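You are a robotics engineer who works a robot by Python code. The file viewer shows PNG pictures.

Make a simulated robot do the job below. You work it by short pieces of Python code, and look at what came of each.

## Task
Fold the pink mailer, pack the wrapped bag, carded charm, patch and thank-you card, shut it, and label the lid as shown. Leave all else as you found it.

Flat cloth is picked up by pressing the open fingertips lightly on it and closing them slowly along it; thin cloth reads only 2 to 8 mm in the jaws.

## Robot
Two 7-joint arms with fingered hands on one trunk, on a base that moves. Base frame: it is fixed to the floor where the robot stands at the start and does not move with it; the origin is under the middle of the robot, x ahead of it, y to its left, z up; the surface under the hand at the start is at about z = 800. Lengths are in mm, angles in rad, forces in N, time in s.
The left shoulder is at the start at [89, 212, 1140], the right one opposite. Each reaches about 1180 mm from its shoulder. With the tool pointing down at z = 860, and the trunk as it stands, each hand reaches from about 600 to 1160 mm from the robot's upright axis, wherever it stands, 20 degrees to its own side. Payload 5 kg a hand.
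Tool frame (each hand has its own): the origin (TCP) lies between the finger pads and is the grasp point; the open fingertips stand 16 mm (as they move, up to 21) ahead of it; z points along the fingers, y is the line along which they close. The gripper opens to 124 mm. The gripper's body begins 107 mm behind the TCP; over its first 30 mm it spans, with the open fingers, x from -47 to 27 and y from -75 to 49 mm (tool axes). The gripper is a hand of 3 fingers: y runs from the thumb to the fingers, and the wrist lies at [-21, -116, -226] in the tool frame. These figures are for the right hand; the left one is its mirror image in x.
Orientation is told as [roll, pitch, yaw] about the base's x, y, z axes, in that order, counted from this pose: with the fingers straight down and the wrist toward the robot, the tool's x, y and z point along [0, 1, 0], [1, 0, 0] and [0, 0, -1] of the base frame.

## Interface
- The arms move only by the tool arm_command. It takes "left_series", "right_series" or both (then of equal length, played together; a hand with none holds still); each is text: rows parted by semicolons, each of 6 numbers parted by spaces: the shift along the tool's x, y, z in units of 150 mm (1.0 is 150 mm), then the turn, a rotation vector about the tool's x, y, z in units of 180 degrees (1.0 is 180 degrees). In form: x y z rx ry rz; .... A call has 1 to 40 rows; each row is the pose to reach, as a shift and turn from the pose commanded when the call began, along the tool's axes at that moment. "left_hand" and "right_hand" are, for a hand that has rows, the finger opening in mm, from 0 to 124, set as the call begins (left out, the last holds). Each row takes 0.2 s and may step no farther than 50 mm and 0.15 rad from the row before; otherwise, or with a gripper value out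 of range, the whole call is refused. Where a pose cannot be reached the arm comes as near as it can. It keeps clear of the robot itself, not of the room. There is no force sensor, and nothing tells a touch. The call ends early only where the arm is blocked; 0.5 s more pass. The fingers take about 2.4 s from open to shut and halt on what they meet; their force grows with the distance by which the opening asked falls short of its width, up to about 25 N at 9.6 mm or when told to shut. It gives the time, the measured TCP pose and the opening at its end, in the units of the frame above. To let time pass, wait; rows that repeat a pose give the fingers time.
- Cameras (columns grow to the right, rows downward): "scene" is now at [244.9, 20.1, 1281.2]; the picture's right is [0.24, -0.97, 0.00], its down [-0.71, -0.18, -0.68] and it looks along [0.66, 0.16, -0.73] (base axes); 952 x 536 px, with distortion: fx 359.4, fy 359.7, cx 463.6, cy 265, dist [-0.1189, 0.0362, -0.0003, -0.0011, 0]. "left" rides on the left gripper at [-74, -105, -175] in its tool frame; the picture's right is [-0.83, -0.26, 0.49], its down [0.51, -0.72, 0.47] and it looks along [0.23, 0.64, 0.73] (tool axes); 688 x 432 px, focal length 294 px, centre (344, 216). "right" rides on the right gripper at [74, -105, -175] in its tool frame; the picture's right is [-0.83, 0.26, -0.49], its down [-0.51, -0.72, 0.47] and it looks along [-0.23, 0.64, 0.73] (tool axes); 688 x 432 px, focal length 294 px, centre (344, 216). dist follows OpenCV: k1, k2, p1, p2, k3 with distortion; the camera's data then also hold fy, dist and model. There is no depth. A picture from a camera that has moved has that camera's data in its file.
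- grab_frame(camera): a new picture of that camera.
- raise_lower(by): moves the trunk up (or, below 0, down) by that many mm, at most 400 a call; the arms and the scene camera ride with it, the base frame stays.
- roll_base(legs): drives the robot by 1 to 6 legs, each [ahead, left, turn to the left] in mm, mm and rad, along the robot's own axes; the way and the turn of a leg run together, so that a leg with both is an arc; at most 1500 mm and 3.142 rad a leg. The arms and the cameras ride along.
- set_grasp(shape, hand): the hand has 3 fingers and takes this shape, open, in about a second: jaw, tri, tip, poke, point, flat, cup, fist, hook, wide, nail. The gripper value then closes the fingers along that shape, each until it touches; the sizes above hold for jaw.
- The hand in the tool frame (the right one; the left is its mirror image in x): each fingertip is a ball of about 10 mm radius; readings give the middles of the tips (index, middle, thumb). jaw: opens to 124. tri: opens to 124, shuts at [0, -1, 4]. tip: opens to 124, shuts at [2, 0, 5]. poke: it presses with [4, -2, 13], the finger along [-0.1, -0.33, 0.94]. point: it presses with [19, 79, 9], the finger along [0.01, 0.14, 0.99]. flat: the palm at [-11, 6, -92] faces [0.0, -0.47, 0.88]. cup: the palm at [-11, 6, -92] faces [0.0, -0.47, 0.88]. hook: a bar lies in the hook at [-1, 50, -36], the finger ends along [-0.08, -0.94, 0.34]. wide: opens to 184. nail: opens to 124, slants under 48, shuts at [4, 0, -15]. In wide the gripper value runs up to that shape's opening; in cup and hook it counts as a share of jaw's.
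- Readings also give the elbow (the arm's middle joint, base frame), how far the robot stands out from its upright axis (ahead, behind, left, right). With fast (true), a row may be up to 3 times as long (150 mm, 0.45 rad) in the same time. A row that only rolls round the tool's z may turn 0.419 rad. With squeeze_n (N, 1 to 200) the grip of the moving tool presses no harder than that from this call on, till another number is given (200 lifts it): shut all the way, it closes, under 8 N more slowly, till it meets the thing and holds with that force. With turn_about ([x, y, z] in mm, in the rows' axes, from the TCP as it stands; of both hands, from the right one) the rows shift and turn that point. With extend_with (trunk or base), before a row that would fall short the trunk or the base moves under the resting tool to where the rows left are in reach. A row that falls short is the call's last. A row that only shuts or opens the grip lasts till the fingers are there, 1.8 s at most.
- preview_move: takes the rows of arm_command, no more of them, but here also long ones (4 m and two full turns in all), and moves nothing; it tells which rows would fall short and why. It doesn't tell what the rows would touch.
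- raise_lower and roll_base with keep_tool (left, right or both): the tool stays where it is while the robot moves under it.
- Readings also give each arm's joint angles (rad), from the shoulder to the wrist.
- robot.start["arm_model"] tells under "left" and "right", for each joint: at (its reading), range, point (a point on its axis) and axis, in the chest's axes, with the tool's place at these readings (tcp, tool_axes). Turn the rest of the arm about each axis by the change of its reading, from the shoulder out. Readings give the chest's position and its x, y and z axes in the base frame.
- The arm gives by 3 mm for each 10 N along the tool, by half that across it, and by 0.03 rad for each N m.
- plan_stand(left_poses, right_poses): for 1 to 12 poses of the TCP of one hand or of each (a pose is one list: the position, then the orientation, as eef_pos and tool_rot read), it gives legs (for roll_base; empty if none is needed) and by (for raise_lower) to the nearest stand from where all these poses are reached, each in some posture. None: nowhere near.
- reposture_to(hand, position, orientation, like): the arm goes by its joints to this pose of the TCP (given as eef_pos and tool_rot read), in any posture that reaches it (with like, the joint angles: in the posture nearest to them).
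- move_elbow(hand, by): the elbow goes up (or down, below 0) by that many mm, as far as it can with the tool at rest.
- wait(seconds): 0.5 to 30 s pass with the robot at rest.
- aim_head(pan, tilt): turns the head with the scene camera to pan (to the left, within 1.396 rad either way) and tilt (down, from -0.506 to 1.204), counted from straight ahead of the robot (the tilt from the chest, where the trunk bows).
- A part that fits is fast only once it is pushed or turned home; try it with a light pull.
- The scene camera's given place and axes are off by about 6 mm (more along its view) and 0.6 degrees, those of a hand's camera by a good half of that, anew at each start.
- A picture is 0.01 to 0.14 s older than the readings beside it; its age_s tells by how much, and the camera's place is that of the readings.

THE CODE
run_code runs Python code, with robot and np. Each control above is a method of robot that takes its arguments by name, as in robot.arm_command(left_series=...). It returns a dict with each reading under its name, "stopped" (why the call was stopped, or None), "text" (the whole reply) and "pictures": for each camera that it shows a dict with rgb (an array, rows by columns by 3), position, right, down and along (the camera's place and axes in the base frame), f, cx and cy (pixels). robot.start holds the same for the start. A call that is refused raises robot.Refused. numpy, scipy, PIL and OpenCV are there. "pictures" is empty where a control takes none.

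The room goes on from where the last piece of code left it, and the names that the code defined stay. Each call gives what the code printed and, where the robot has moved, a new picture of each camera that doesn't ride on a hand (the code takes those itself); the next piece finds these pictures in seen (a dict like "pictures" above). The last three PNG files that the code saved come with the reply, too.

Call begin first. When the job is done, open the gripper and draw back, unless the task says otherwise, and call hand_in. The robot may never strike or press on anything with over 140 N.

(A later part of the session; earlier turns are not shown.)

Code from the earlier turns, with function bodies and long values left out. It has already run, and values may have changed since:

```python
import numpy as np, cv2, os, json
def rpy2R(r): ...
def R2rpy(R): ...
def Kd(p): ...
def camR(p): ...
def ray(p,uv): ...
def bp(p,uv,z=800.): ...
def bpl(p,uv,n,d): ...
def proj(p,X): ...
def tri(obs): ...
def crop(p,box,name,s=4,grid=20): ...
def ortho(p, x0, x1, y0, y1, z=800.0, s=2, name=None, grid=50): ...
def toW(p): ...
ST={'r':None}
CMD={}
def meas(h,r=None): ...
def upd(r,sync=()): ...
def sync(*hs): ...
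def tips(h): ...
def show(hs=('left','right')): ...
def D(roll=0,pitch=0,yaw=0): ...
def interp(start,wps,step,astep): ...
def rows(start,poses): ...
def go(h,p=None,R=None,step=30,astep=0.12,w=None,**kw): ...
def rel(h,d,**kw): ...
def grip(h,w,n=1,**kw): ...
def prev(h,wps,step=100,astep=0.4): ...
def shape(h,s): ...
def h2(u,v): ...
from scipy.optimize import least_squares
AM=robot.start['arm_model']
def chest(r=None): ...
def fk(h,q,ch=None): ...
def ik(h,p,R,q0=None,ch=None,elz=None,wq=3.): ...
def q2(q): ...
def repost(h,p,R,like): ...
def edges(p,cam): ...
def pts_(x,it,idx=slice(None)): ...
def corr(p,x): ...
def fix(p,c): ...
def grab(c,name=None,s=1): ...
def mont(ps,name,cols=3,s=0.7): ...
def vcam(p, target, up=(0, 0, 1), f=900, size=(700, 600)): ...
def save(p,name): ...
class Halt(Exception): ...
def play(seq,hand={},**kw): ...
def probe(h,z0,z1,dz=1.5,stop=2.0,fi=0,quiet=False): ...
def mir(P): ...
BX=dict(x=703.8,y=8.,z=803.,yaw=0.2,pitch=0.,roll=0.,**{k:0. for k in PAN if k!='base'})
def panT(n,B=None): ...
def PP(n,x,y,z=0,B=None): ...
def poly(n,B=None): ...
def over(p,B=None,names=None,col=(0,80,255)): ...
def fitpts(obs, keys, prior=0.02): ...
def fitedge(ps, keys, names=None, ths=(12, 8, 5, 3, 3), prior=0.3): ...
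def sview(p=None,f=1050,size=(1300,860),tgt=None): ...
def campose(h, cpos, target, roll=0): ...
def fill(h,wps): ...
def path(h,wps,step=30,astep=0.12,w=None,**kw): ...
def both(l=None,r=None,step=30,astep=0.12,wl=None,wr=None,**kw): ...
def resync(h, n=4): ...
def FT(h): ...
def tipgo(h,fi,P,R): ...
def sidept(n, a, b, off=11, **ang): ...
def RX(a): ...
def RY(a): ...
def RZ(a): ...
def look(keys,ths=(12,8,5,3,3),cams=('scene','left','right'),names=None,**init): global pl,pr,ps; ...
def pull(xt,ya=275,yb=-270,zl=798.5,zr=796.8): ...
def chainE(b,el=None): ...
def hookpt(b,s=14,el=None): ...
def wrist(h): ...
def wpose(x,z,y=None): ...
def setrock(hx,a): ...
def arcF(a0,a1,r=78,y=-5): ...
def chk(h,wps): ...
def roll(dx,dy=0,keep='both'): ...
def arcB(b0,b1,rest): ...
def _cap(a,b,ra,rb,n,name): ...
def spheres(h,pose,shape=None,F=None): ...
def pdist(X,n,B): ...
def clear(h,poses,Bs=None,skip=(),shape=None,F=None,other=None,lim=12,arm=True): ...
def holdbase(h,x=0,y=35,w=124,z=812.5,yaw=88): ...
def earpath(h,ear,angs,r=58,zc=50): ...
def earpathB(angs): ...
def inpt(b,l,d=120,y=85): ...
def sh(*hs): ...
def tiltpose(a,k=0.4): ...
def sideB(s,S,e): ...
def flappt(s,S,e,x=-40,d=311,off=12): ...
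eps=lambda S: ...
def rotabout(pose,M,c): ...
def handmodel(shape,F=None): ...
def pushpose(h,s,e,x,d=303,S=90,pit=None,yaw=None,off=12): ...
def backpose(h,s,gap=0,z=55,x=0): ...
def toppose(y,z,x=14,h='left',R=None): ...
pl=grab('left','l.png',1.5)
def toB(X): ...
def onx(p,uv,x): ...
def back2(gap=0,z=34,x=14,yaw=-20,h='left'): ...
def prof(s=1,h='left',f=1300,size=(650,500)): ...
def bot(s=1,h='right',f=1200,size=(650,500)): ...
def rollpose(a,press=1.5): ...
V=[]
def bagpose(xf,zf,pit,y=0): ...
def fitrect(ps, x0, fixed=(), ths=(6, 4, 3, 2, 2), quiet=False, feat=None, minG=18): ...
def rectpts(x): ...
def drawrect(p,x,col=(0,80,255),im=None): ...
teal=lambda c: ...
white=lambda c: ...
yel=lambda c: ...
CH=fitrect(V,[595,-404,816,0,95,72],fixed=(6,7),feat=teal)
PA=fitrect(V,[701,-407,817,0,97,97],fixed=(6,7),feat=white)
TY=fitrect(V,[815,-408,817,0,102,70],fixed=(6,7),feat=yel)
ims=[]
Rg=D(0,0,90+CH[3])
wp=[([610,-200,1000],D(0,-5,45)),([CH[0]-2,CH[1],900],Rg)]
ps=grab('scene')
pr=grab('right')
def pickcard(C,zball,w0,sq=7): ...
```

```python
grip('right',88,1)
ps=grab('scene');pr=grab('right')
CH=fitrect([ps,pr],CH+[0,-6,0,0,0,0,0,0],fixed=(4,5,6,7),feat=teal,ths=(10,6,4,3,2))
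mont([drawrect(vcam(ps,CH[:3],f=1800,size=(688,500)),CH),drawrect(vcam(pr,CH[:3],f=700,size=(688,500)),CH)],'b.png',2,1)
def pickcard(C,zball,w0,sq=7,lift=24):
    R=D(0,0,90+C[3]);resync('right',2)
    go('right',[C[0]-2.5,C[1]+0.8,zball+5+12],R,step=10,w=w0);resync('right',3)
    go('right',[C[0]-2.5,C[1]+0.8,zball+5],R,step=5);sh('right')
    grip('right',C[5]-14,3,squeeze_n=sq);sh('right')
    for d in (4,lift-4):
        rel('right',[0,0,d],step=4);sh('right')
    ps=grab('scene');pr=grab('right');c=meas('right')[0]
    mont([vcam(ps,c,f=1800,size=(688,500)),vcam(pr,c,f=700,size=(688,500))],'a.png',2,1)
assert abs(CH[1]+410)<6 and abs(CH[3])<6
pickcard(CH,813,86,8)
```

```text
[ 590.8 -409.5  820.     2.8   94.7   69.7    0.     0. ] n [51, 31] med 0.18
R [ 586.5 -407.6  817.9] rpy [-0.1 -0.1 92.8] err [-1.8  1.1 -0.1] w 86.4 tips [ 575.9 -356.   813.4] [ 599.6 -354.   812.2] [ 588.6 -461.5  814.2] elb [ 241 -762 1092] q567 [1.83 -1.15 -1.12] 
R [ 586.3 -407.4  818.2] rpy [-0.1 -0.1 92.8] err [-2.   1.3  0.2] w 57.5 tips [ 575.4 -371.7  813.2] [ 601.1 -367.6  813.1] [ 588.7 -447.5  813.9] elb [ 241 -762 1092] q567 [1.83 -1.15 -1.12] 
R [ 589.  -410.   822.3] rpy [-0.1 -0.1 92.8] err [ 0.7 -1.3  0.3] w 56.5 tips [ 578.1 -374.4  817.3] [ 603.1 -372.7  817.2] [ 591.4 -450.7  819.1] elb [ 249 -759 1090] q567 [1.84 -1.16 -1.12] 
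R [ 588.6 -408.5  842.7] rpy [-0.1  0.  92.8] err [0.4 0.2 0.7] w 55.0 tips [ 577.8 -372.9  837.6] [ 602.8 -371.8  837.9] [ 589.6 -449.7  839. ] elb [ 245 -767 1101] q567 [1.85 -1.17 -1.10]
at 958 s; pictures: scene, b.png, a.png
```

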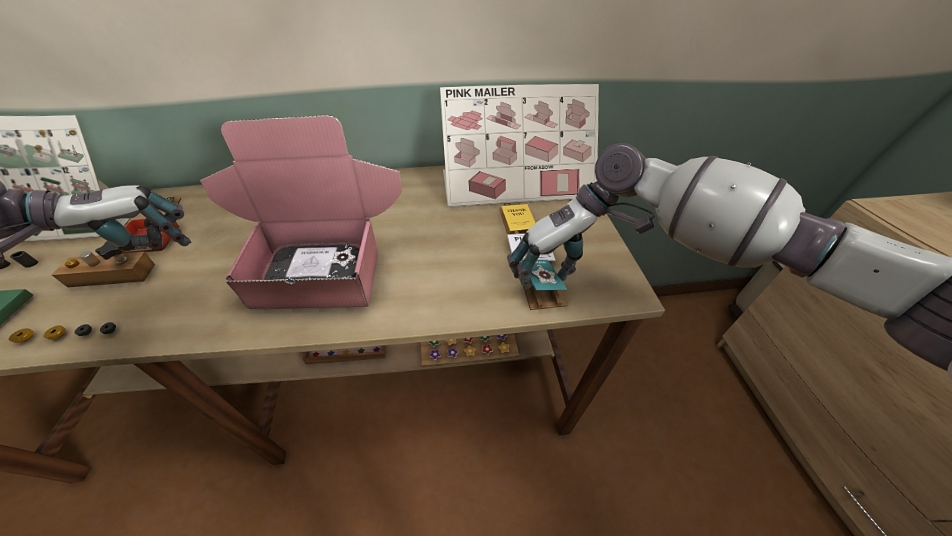

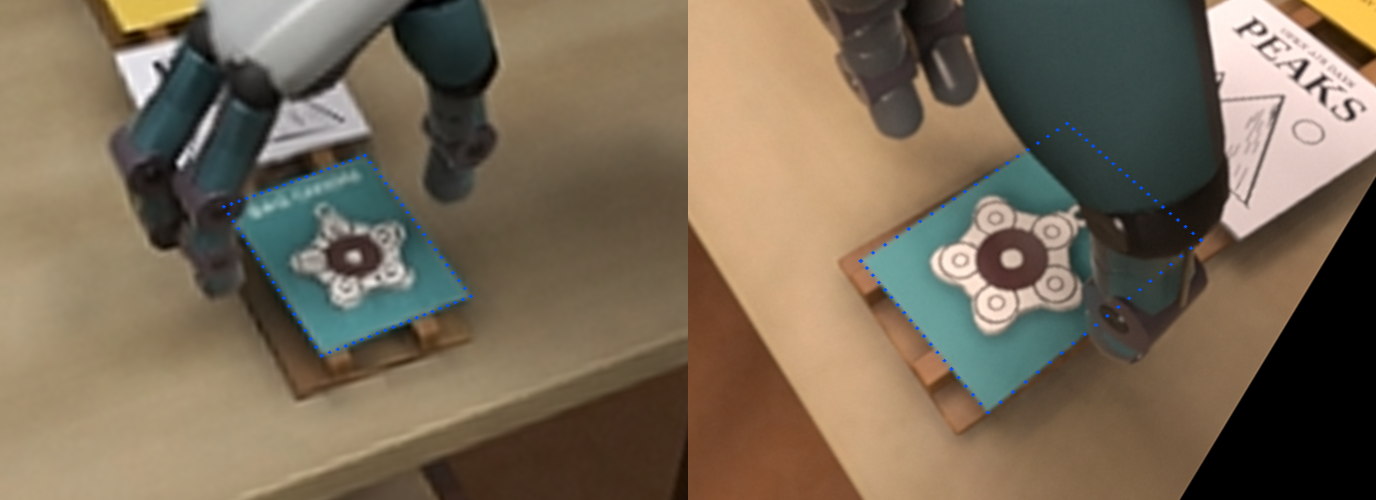

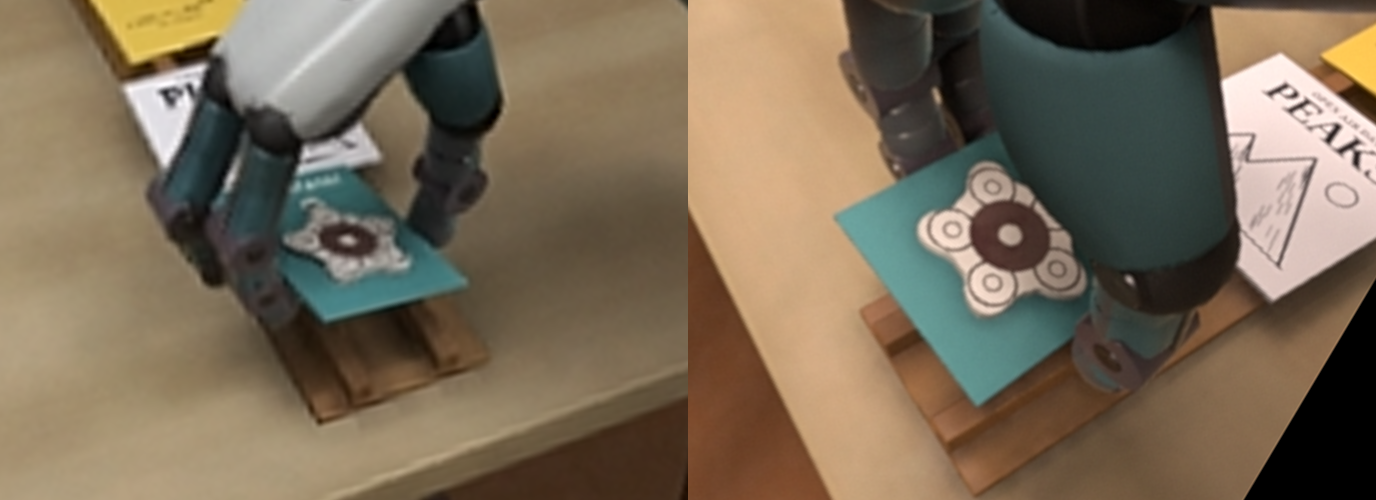

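```python
ps=grab('scene');pr=grab('right');c=meas('right')[0]
v=vcam(pr,c,f=700,size=(688,500));s_=vcam(ps,c,f=1800,size=(688,500))
for a,b in (((835-688,216),(327,321)),((979-688,405),(468,286))): print(tri([(v,a),(s_,b)]))
ims=[s_,v]
grip('right',50,2,squeeze_n=6);sh('right')
ps=grab('scene');pr=grab('right')
ims+=[vcam(ps,c,f=1800,size=(688,500)),vcam(pr,c,f=700,size=(688,500))]
mont(ims,'a.png',2,1)
```

```text
(array([ 539.5, -378.7,  862.6]), [0.7, 0.5])
(array([ 547.2, -445. ,  845.1]), [0.6, 0.4])
R [ 588.8 -408.6  842.6] rpy [-0.1 -0.1 92.8] err [0.5 0.1 0.6] w 47.6 tips [ 577.9 -377.1  837.8] [ 601.7 -374.5  838.6] [ 587.9 -442.4  838.4] elb [ 245 -767 1101] q567 [1.85 -1.17 -1.10]
at 958 s; pictures: scene, a.png
```

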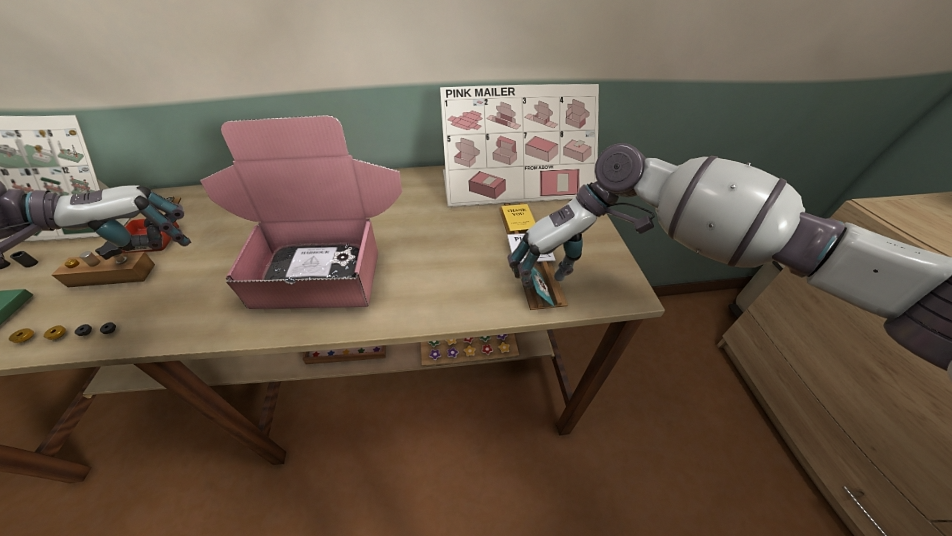

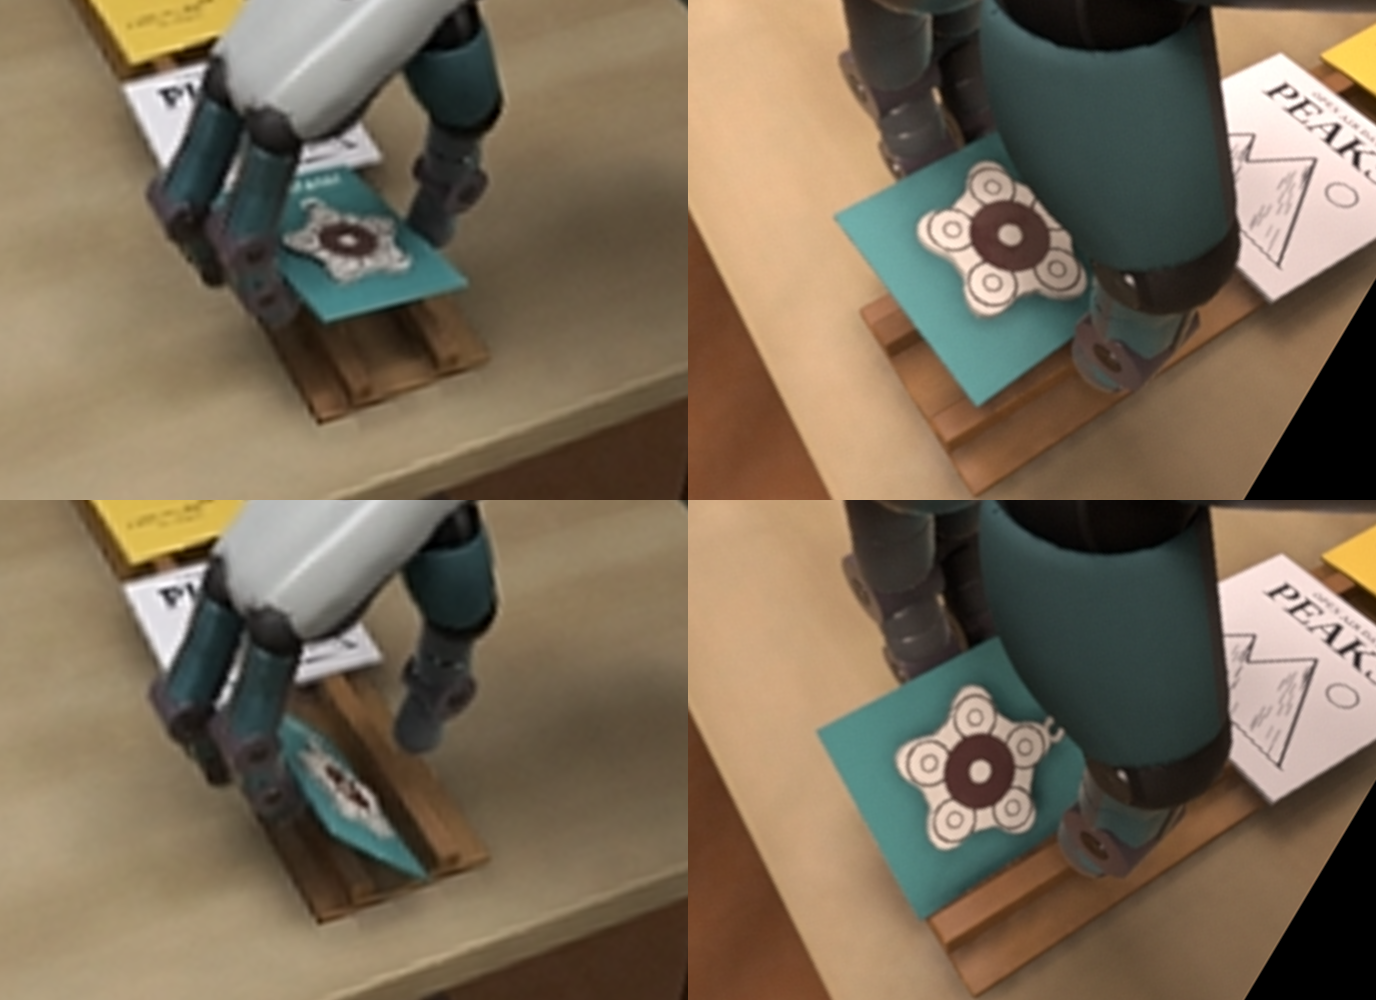

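```python
s_,v=ims[2],ims[3]
for a,b in (((818-688,232),(328,338)),((922-688,415),(428,378))): print(tri([(v,a),(s_,b)]))
a=tri([(v,(130,232)),(s_,(328,338))])[0];b=tri([(v,(234,415)),(s_,(428,378))])[0]
tilt=np.degrees(np.arctan2(a[2]-b[2],a[1]-b[1]));print(tilt,np.linalg.norm(a-b))
C2=fitrect([ps,pr],[*((a+b)/2+[47,2,0]),2.5,94.7,69.7,0,tilt],fixed=(4,5),feat=teal,ths=(6,4,3,2))
print(rectpts(C2))
mont([drawrect(s_,C2),drawrect(v,C2)],'a.png',2,1)
print(AM['right']['range'])
```

```text
(array([ 534. , -377.3,  858.3]), [1.9, 1.4])
(array([ 536.7, -423.1,  809. ]), [0.2, 0.1])
47.04373778196019 67.35665515911205
[ 581.2 -399.1  834.5    2.5   94.7   69.7   -0.2   50.2] n [29, 23] med 0.14
[[ 535.  -423.4  807.5]
 [ 532.8 -378.8  861.1]
 [ 627.4 -374.7  861.5]
 [ 629.6 -419.3  807.9]]
[[-1.15192, 2.96706], [-0.40143, 2.56563], [-2.56563, 2.56563], [0.03491, 2.51327], [-2.86234, 2.86234], [-2.00713, 2.00713], [-3.00197, 3.00197]]
at 958 s; pictures: a.png
```

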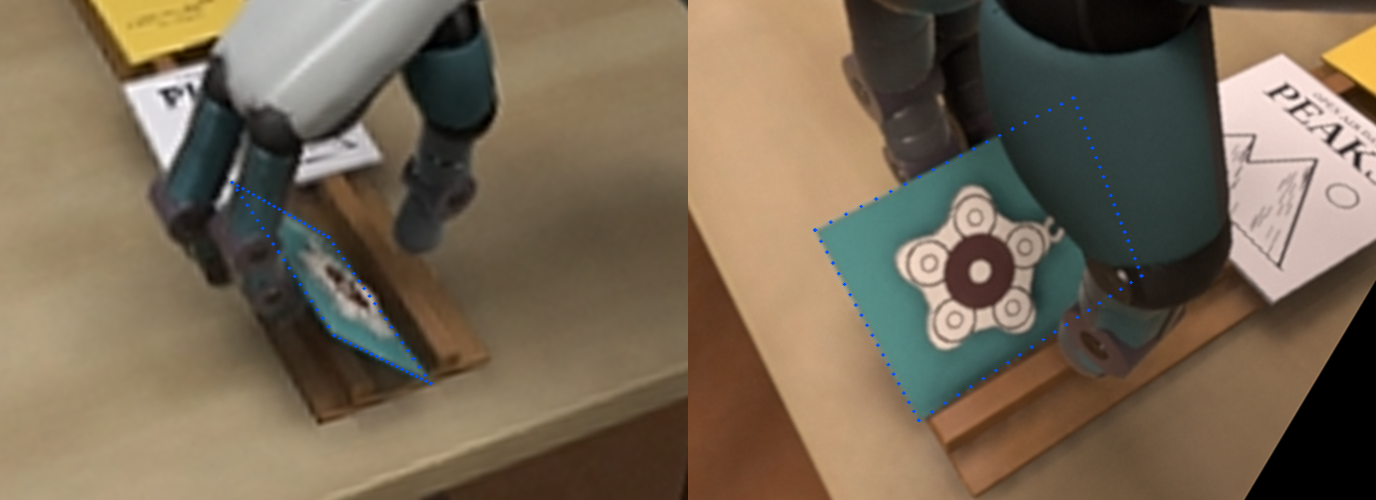

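```python
def fpose(ball,pit,w,yaw=92.5):
    R=D(0,pit,yaw);return (np.array(ball,float)-R@np.array([0,w/2+10,5.]),R)
go('right',*fpose([583,-381,839.5],12,32),step=5,astep=0.05,w=32);sh('right')
go('right',*fpose([583,-385,840],25,18),step=5,astep=0.05,w=18);sh('right')
ps=grab('scene');pr=grab('right');c=np.array([583,-400,840.]);ims=[vcam(ps,c,f=1800,size=(688,500)),vcam(pr,c,f=700,size=(688,500))]
grip('right',0,3,squeeze_n=8);sh('right')
rel('right',[0,6,30],step=6);sh('right')
ps=grab('scene');pr=grab('right');ims+=[vcam(ps,c+[0,0,20],f=1800,size=(688,500)),vcam(pr,c+[0,0,20],f=700,size=(688,500))]
mont(ims,'a.png',2,1)
```

```text
R [ 582.6 -405.9  848.2] rpy [ 0.2 12.1 92.8] err [-1.5 -0.5 -1.6] w 31.6 tips [ 572.2 -383.   838.1] [ 596.3 -380.1  837.1] [ 583.5 -432.7  849.6] elb [ 269 -750 1118] q567 [1.65 -1.26 -0.90] 
R [ 583.6 -400.9  852.1] rpy [-0.  25.  92.5] err [-0.1 -0.9 -0.5] w 19.4 tips [ 575.2 -387.8  840.3] [ 597.8 -384.1  838.9] [ 584.8 -420.   857. ] elb [ 303 -730 1133] q567 [1.48 -1.37 -0.74] 
R [ 584.3 -400.   852.6] rpy [-0.  25.  92.5] err [0.7 0.1 0. ] w 0.0 tips [ 576.  -395.   843.6] [ 599.3 -392.7  843.4] [ 584.6 -413.   853.8] elb [ 303 -730 1133] q567 [1.48 -1.37 -0.74] 
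R [ 585.  -394.4  881.6] rpy [-0.  25.  92.5] err [ 1.3 -0.3 -1. ] w 0.0 tips [ 576.9 -389.2  872.8] [ 600.  -387.1  872.4] [ 585.6 -407.9  883.5] elb [ 306 -728 1142] q567 [1.50 -1.42 -0.72]
at 965 s; pictures: scene, a.png
```

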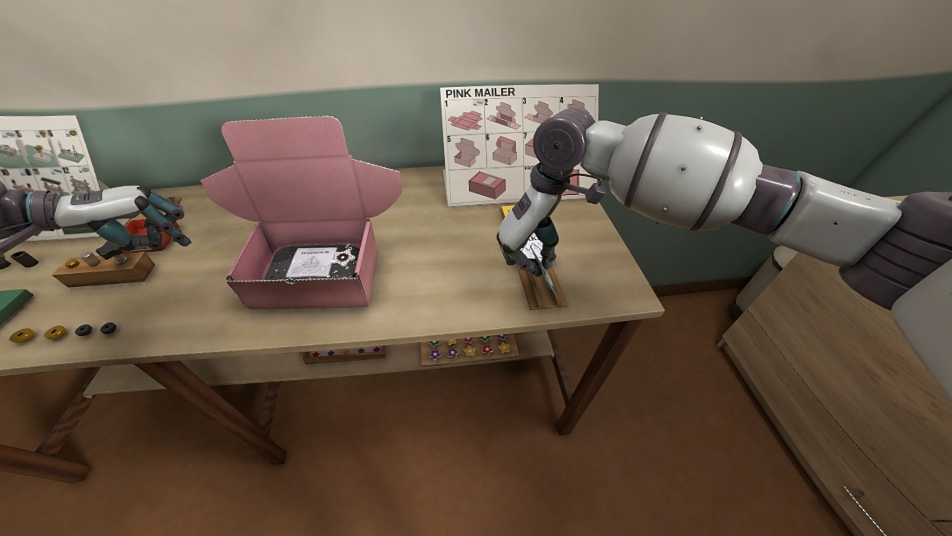

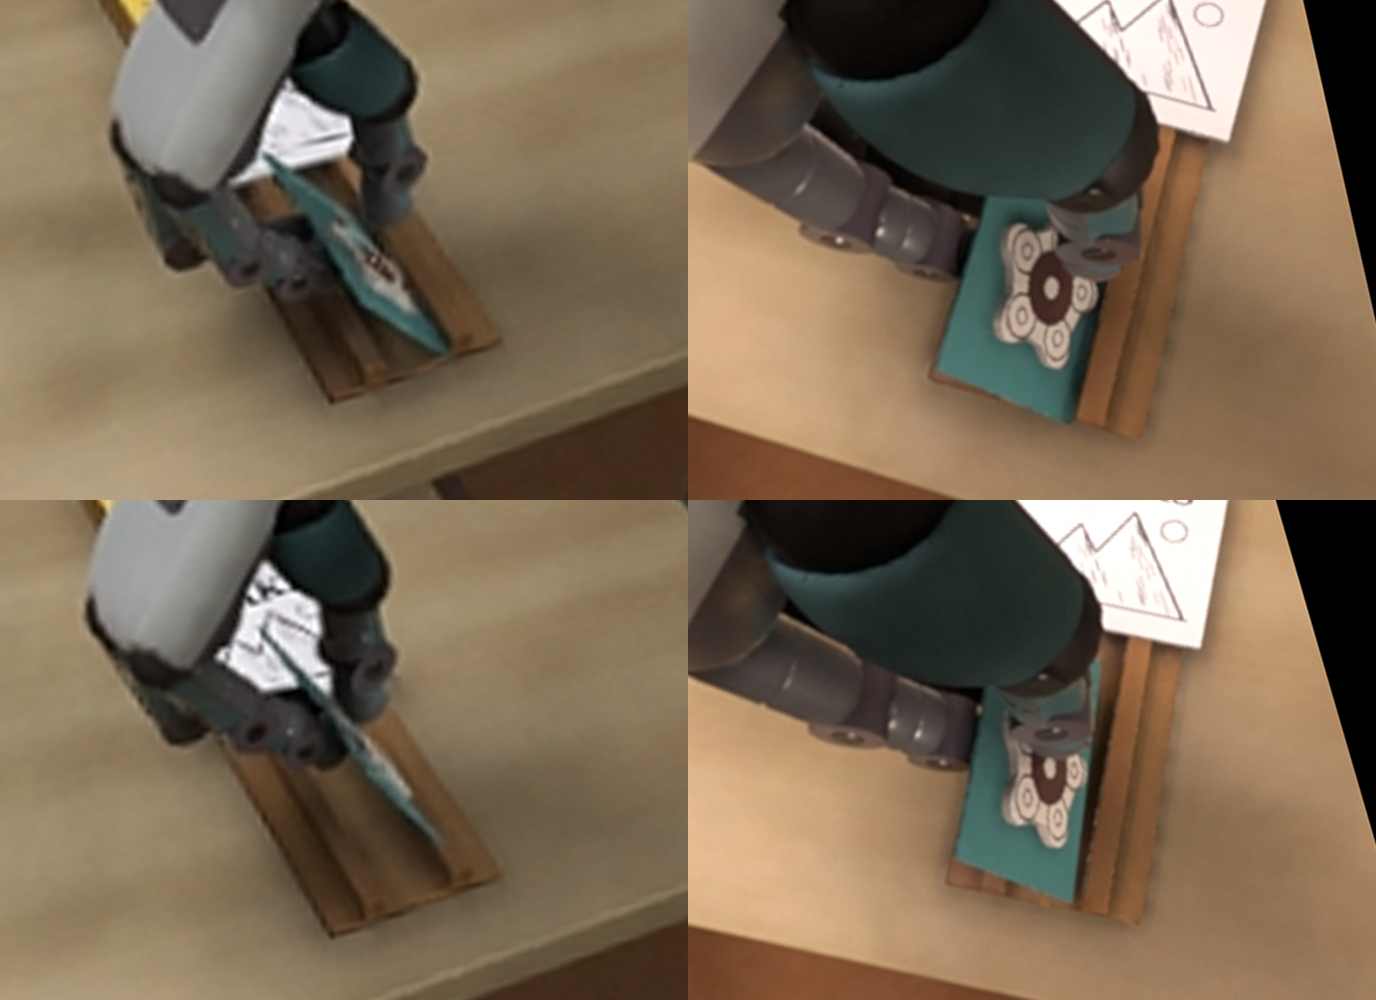

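```python
Rp=D(0,35,90+BX['yaw'])
def pinch(x,y,z,R): return (PP('base',x,y,z)-R@np.array([0,0,5.]),R)
wp=[([590,-380,1000],D(0,25,90)),([625,-100,1000],D(0,30,86)),pinch(-8,15,160,Rp),pinch(3,15,104,Rp)]
later=[pinch(3,15,92,Rp),pinch(3,45,75,Rp)]
clear('right',interp(CMD['right'],wp+later,25,.3),other=CMD['left'],lim=20)
print(prev('right',wp+later))
q=None
for p_,R_ in wp+later:
    q,e_,pts=ik('right',p_,R_,q);print(q2(q),round(e_,1),pts[3])
```

```text
right clear: IK/ -10@30, m2/tL 2@30, m2/IL 2@30, i2/tL 3@30, i2/IL 3@30, wrist/T 5@30, m2/SL 8@30, i2/SL 9@30, m2/eBL 10@30, m1/IL 10@30, i1/IL 10@30, i1/tL 10@30 of 31
right hand would fall short: row 10 (row 10: joint 2 at its end (1 is at the shoulder); short by 9.0 mm and 0.0 rad; the last pose is in reach with the trunk moved by -50.0 mm; with extend_with the robot looks for a place from which the rows are in reach)
right fingertips at the last pose, as now bent (base frame): [[595.0, 323.0, 870.0], [616.0, 331.0, 869.0], [606.0, 310.0, 883.0]]
[1.88 0.81 -1.32 1.77 1.61 -1.55 -0.63] 0.0 [ 321.6 -718.8 1190.2]
[1.96 0.25 -1.41 1.43 1.51 -1.58 -0.33] 0.0 [ 442.1 -478.6 1203.2]
[1.98 -0.28 -1.48 0.75 1.46 -1.57 -0.48] 0.1 [ 421.  -230.9 1210.8]
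[1.92 -0.31 -1.51 0.66 1.43 -1.50 -0.54] 0.0 [ 412.7 -215.9 1183.5]
[1.90 -0.31 -1.52 0.65 1.43 -1.49 -0.54] 0.0 [ 411.2 -214.2 1177.4]
[1.90 -0.37 -1.57 0.57 1.47 -1.43 -0.56] 10.5 [ 399.9 -189.4 1175.8]
at 965 s; pictures: scene
```

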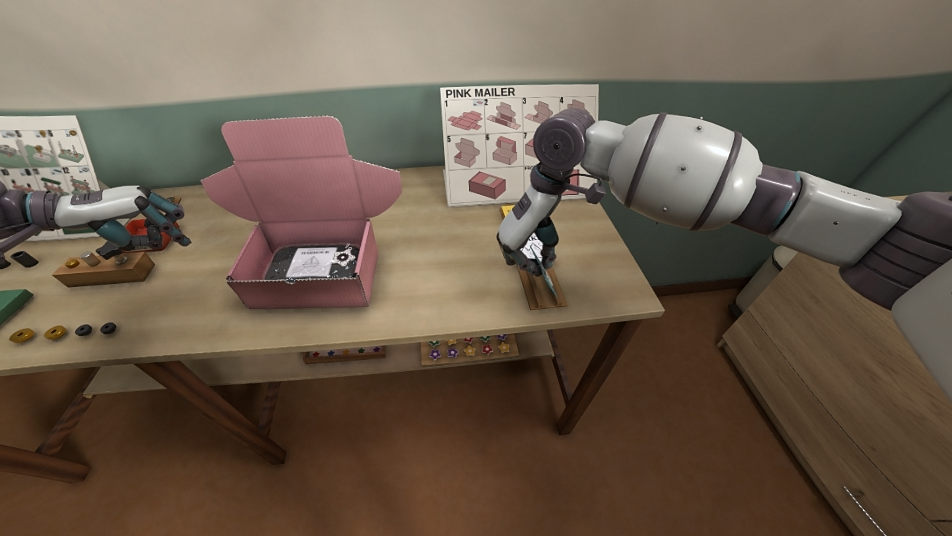

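```python
path('right',[([588,-385,990],D(0,25,90)),([620,-200,1000],D(0,28,88))],step=22);sh('right')
roll(0,140);resync('right',2);resync('left',2)
wp=[pinch(-10,10,165,Rp),pinch(2,10,106,Rp)]
chk('right',wp+later);path('right',wp,step=15);sh('right')
upd(robot.aim_head(pan=0.15,tilt=0.8))
look(['x','y','yaw'],ths=(8,5,3))
c=PP('base',0,10,80)
mont([vcam(pl,c,f=1100,size=(688,500)),vcam(pr,c,f=600,size=(688,500)),vcam(ps,c,f=1500,size=(688,500))],'a.png',2,1)
```

```text
R [ 623.2 -198.1  999.1] rpy [ 0.2 28.1 87.9] err [ 3.2  1.9 -0.9] w 0.2 tips [ 615.4 -192.8  990.1] [ 638.9 -191.8  991.6] [ 622.7 -211.6 1001.7] elb [ 420 -571 1194] q567 [1.54 -1.57 -0.42] 
base [-100.3  -42.6    0. ] 0.31 None
R [669.1  86.6 914.7] rpy [-0.1 34.8 85.9] err [ 0.3 -1.3  2.3] w 0.1 tips [661.5  91.1 905.1] [685.   91.5 906.5] [666.8  73.8 918.8] elb [ 445 -247 1170] q567 [1.41 -1.54 -0.44] 
{'x': 665.9, 'y': 75.7, 'yaw': -3.8} n 784 med 0.99
at 979 s; pictures: scene, a.png
```

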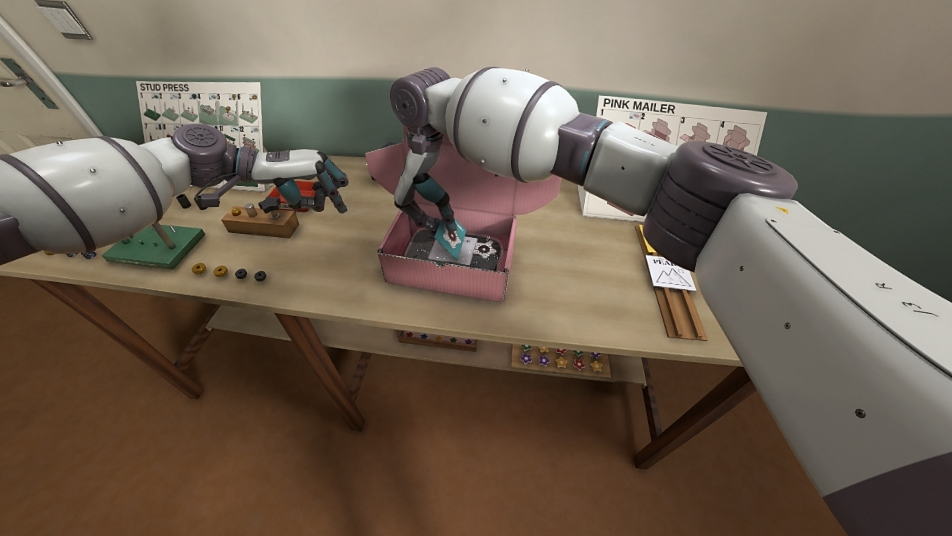

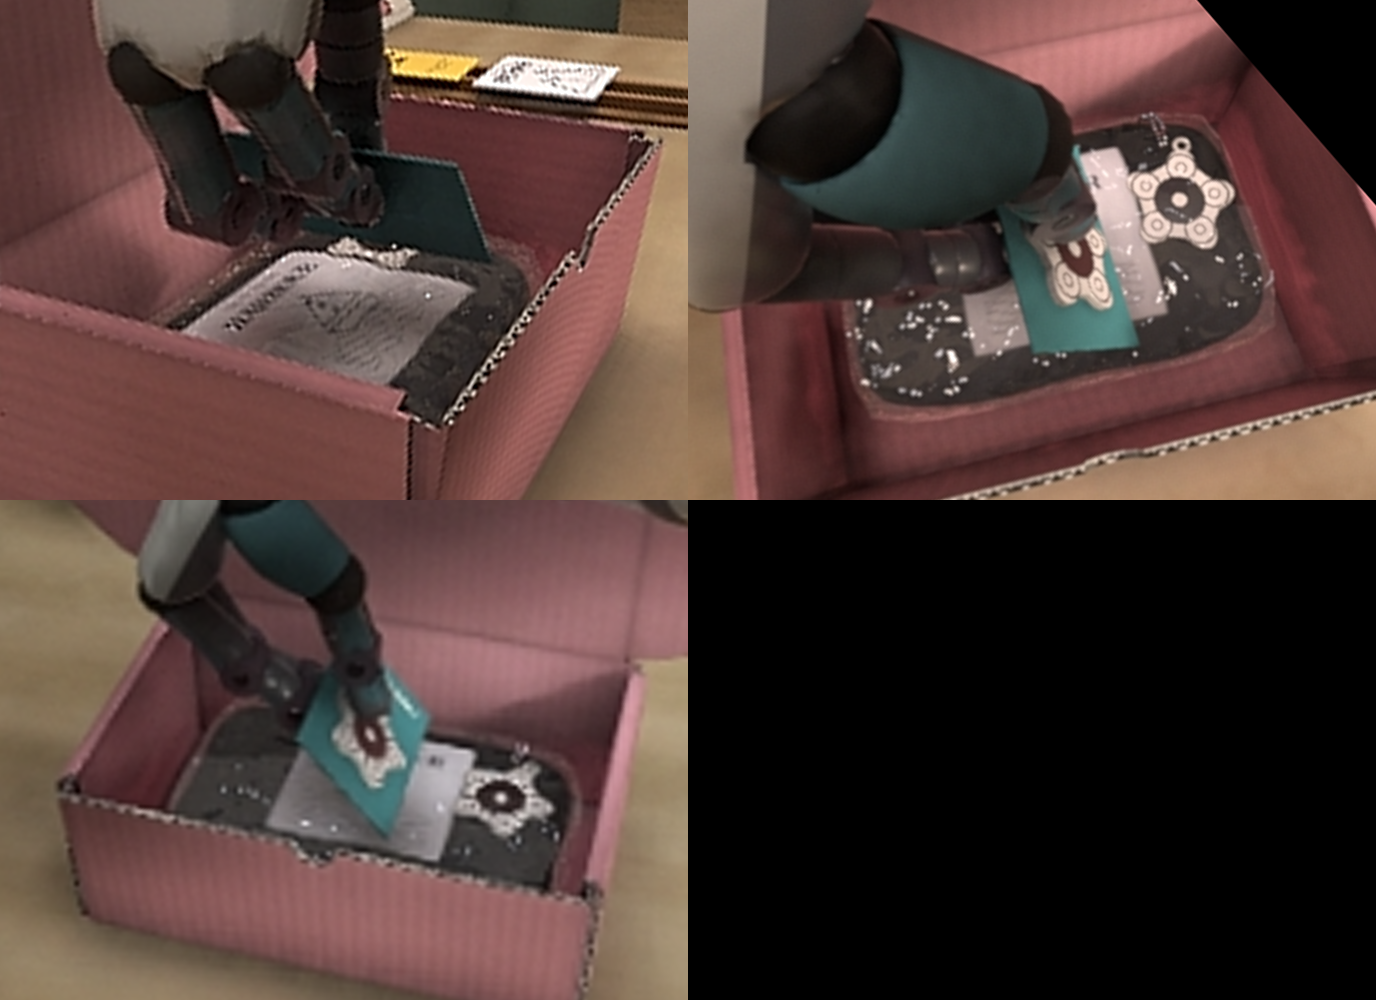

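```python
vl,vr,vs=vcam(pl,c,f=1100,size=(688,500)),vcam(pr,c,f=600,size=(688,500)),vcam(ps,c,f=1500,size=(688,500))
lo=tri([(vl,(490,258)),(vr,(451,346)),(vs,(388,336))]);hi=tri([(vl,(458,166)),(vr,(345,352)),(vs,(299,241))]);print(toB(lo[0]),lo[1],toB(hi[0]),hi[1])
bt=tri([(vl,(473,286)),(vr,(478,315)),(vs,(436,361))]);print('bag label corner',toB(bt[0]),bt[1]);print([toB(t) for t in tips('right')])
```

```text
[-46.3 -24.   72.3] [2.0, 3.3, 2.0] [-46.9  19.6 123.6] [0.8, 4.0, 2.6]
bag label corner [-32.9 -45.3  47.8] [2.2, 3.4, 2.2]
[array([ -5.5,  15.1, 102.5]), array([ 17.9,  17. , 103.9]), array([  0.9,  -1.9, 116.2])]
at 979 s; pictures: none, as the robot has not moved
```

```python
rel('right',RZ(BX['yaw'])@[6,-3,-19.5],step=5);sh('right');print([toB(t) for t in tips('right')])
b0=toB(tips('right')[:2].mean(0));print(b0)
off=meas('right')[0]-CMD['right'][0]
def bpose(y,z,pit,w):
    R=D(0,pit,90+BX['yaw']);return (PP('base',b0[0],y,z)-R@np.array([-4,w/2+10,5.])-off,R)
grip('right',16,2)
ims=[vcam(grab('scene'),c,f=1500,size=(688,500))]
wp=[bpose(26,68,35,16)];path('right',wp,step=4)
ims+=[vcam(grab('scene'),c,f=1500,size=(688,500))]
wp=[bpose(40,67,28,16),bpose(54,67,15,16)]
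clear('right',interp(CMD['right'],wp,5,.1),lim=10)
path('right',wp,step=4,astep=0.05)
ims+=[vcam(grab('scene'),c,f=1500,size=(688,500)),vcam(grab('right'),c,f=600,size=(688,500))]
mont(ims,'a.png',2,1)
```

```text
R [674.7  82.3 892.6] rpy [-0.2 34.9 86.1] err [ 0.  -2.2 -0.3] w 0.1 tips [667.1  86.8 883. ] [690.6  87.2 884.4] [672.4  69.5 896.8] elb [ 445 -246 1159] q567 [1.41 -1.51 -0.46] 
[array([ 0.4, 11.1, 80.7]), array([23.8, 13.1, 82.1]), array([ 6.9, -5.8, 94.5])]
[12.1 12.1 81.4]
right clear: wrist/T -0@4 of 6
at 986 s; pictures: scene, a.png
```

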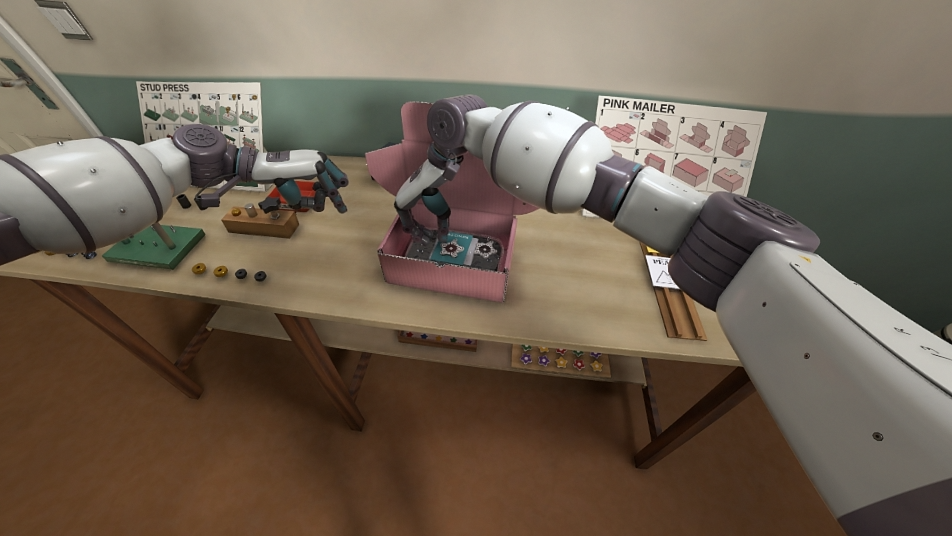

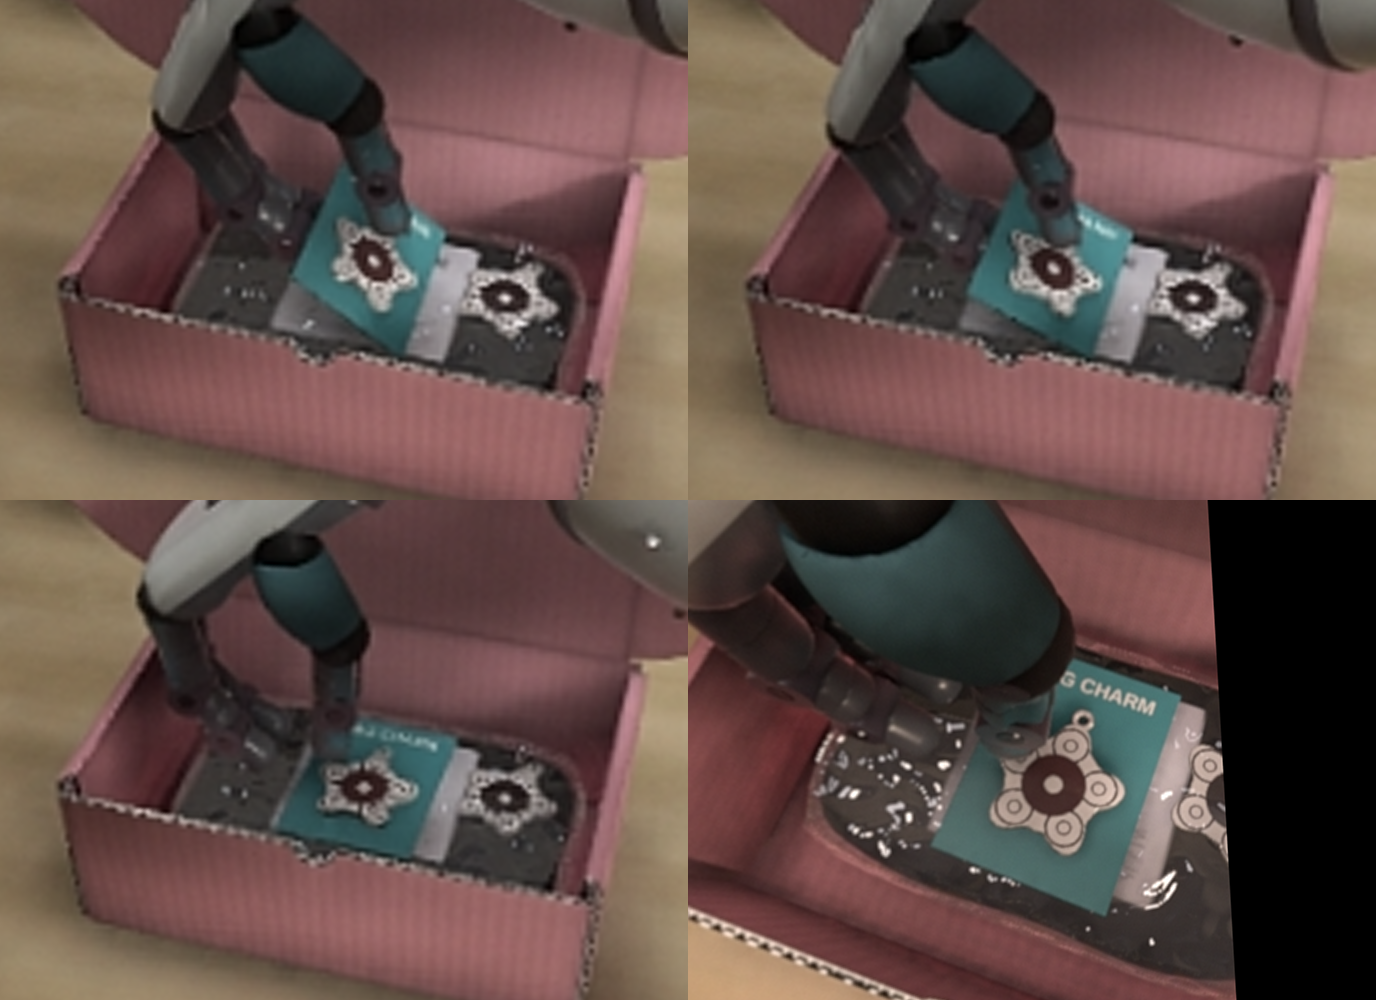

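```python
rel('right',[-8,0,70],step=15)
Rg=D(0,0,90+PA[3])
wp=[([625,-50,1000],D(0,5,86)),([660,-300,970],Rg),([PA[0]-2,PA[1],870],Rg)]
chk('right',wp);path('right',wp,step=28,w=112);roll(0,-100);upd(robot.aim_head(pan=-0.1,tilt=0.8));resync('right',3);resync('left',2);sh('right')
ps=grab('scene');pr=grab('right')
PA=fitrect([ps,pr],PA,fixed=(4,5,6,7),feat=white,ths=(10,6,4,3,2))
TY=fitrect([ps,pr],TY,fixed=(2,4,5,6,7),feat=yel,ths=(10,6,4,3,2))
mont([drawrect(vcam(ps,PA[:3],f=1800,size=(688,500)),PA),drawrect(vcam(pr,PA[:3],f=600,size=(688,500)),PA)],'b.png',2,1)
```

```text
base [ -98.5 -142.1    0. ] 0.309 None
R [ 697.5 -408.6  868. ] rpy [-0.1  0.  86.9] err [-0.  0.  0.] w 112.1 tips [ 692.2 -342.1  863.5] [ 717.6 -344.6  863.5] [ 694.6 -475.7  864. ] elb [ 296 -679 1090] q567 [1.82 -1.32 -1.16] 
[ 701.7 -412.   820.4   -1.4   94.2   93.6    0.     0. ] n [19, 17] med 0.27
[ 814.  -409.8  818.7    1.5  100.1   70.2    0.     0. ] n [32] med 0.09
at 997 s; pictures: scene, b.png
```

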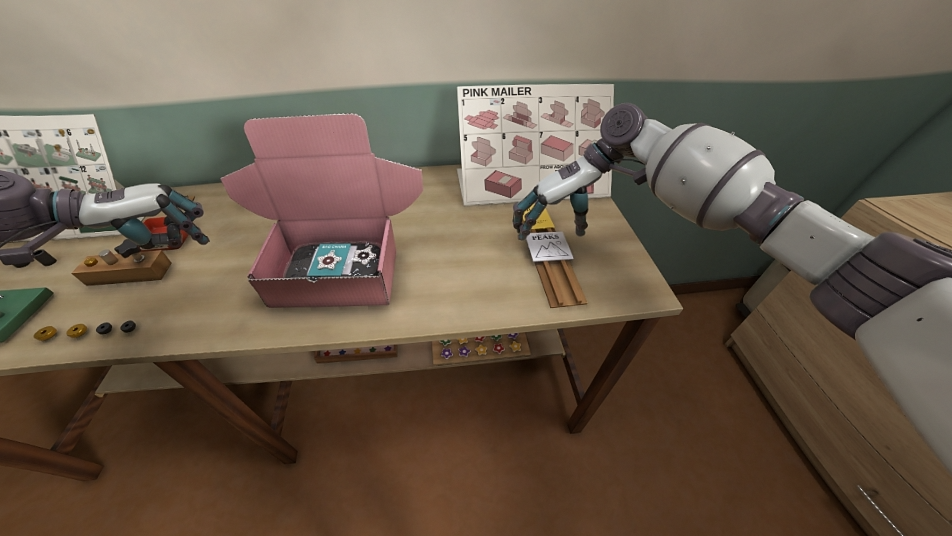

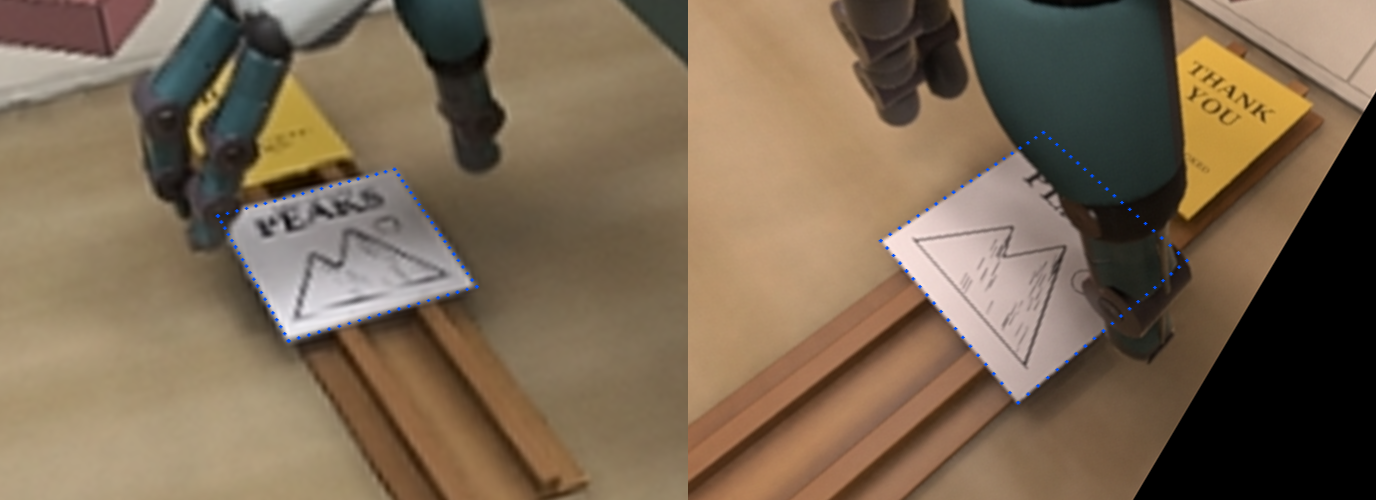

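```python
def pickcard(C,zball,w0,w1,sq=7,lift=16):
    R=D(0,0,90+C[3]);resync('right',2)
    go('right',[C[0]-2.5,C[1]+0.5,zball+5+10],R,step=10,w=w0);resync('right',3)
    go('right',[C[0]-2.5,C[1]+0.5,zball+5],R,step=5);sh('right')
    grip('right',w1,3,squeeze_n=sq);sh('right')
    for d in (4,lift-4):
        rel('right',[0,0,d],step=4);sh('right')
    global ps,pr
    ps=grab('scene');pr=grab('right');c=meas('right')[0]
    mont([vcam(ps,c,f=1800,size=(688,500)),vcam(pr,c,f=600,size=(688,500))],'a.png',2,1)
pickcard(PA,816.5,108,85,7)
```

```text
R [ 700.6 -409.5  822.1] rpy [ 0.2 -0.1 88.5] err [1.4 1.9 0.6] w 106.1 tips [ 693.  -345.3  816.2] [ 718.7 -345.8  817.6] [ 699.3 -474.2  818.9] elb [ 298 -665 1070] q567 [1.81 -1.30 -1.24] 
R [ 700.6 -410.   822.4] rpy [ 0.1 -0.1 88.5] err [1.5 1.5 0.9] w 90.1 tips [ 694.  -355.1  817.6] [ 718.3 -354.8  817.5] [ 699.2 -464.9  818. ] elb [ 301 -666 1072] q567 [1.81 -1.30 -1.24] 
R [ 701.2 -409.9  827.6] rpy [ 0.  -0.1 88.5] err [2.  1.5 2.1] w 90.0 tips [ 694.6 -355.   822.8] [ 718.9 -354.8  822.7] [ 699.7 -464.9  823.2] elb [ 294 -665 1073] q567 [1.81 -1.31 -1.24] 
R [ 698.8 -410.8  840.1] rpy [ 0.1 -0.1 88.4] err [-0.4  0.7  2.6] w 90.0 tips [ 692.3 -355.8  835.3] [ 716.6 -355.6  835.1] [ 697.3 -465.7  835.7] elb [ 297 -667 1076] q567 [1.81 -1.32 -1.22]
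at 1004 s; pictures: scene, a.png
```

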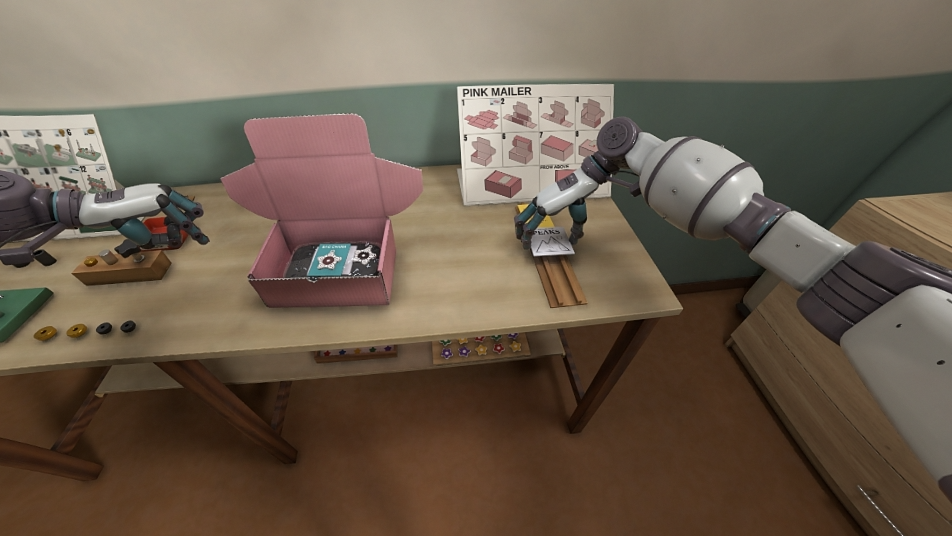

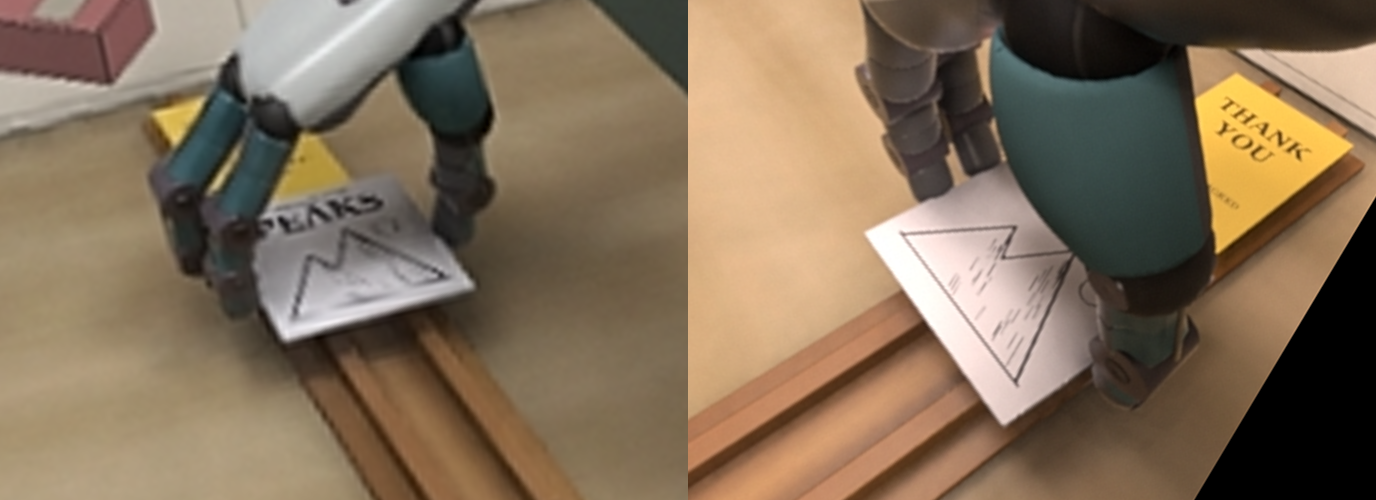

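```python
Rp=D(0,0,90+BX['yaw'])
wp=[(CMD['right'][0]+[-10,0,70],None),([660,-300,950],Rp),(PP('base',-15,-60,150),Rp),(PP('base',0,4,140),Rp),(PP('base',4,5,82),Rp)]
clear('right',interp(CMD['right'],fill('right',wp),25,.3),other=CMD['left'],lim=15);chk('right',wp)
path('right',wp[:4],step=20);sh('right');path('right',wp[4:],step=10);sh('right');print([toB(t) for t in tips('right')])
look(None);c=PP('base',0,5,70)
mont([vcam(pl,c,f=1100,size=(688,500)),vcam(pr,c,f=600,size=(688,500)),vcam(ps,c,f=1500,size=(688,500))],'a.png',2,1)
```

```text
right clear: wrist/T 5@26, m0/rack 14@0, i0/rack 14@0 of 27
R [668.4  78.7 942.7] rpy [ 0.1  0.1 86.2] err [ 2.2 -1.1  0.4] w 89.7 tips [664.  133.8 937.8] [688.1 133.  937.6] [664.7  23.8 938.5] elb [ 434 -399 1116] q567 [1.51 -1.15 -0.50] 
R [672.4  80.4 884. ] rpy [-0.1  0.  86.2] err [ 2.1 -0.  -0.3] w 87.9 tips [668.1 135.5 879.1] [692.2 134.7 879. ] [666.9  26.4 880.7] elb [ 425 -391 1084] q567 [1.49 -1.09 -0.55] 
[array([-1.8, 59.8, 76.8]), array([22.3, 60.6, 76.7]), array([  4.2, -49.2,  78.4])]
at 1012 s; pictures: scene, a.png
```

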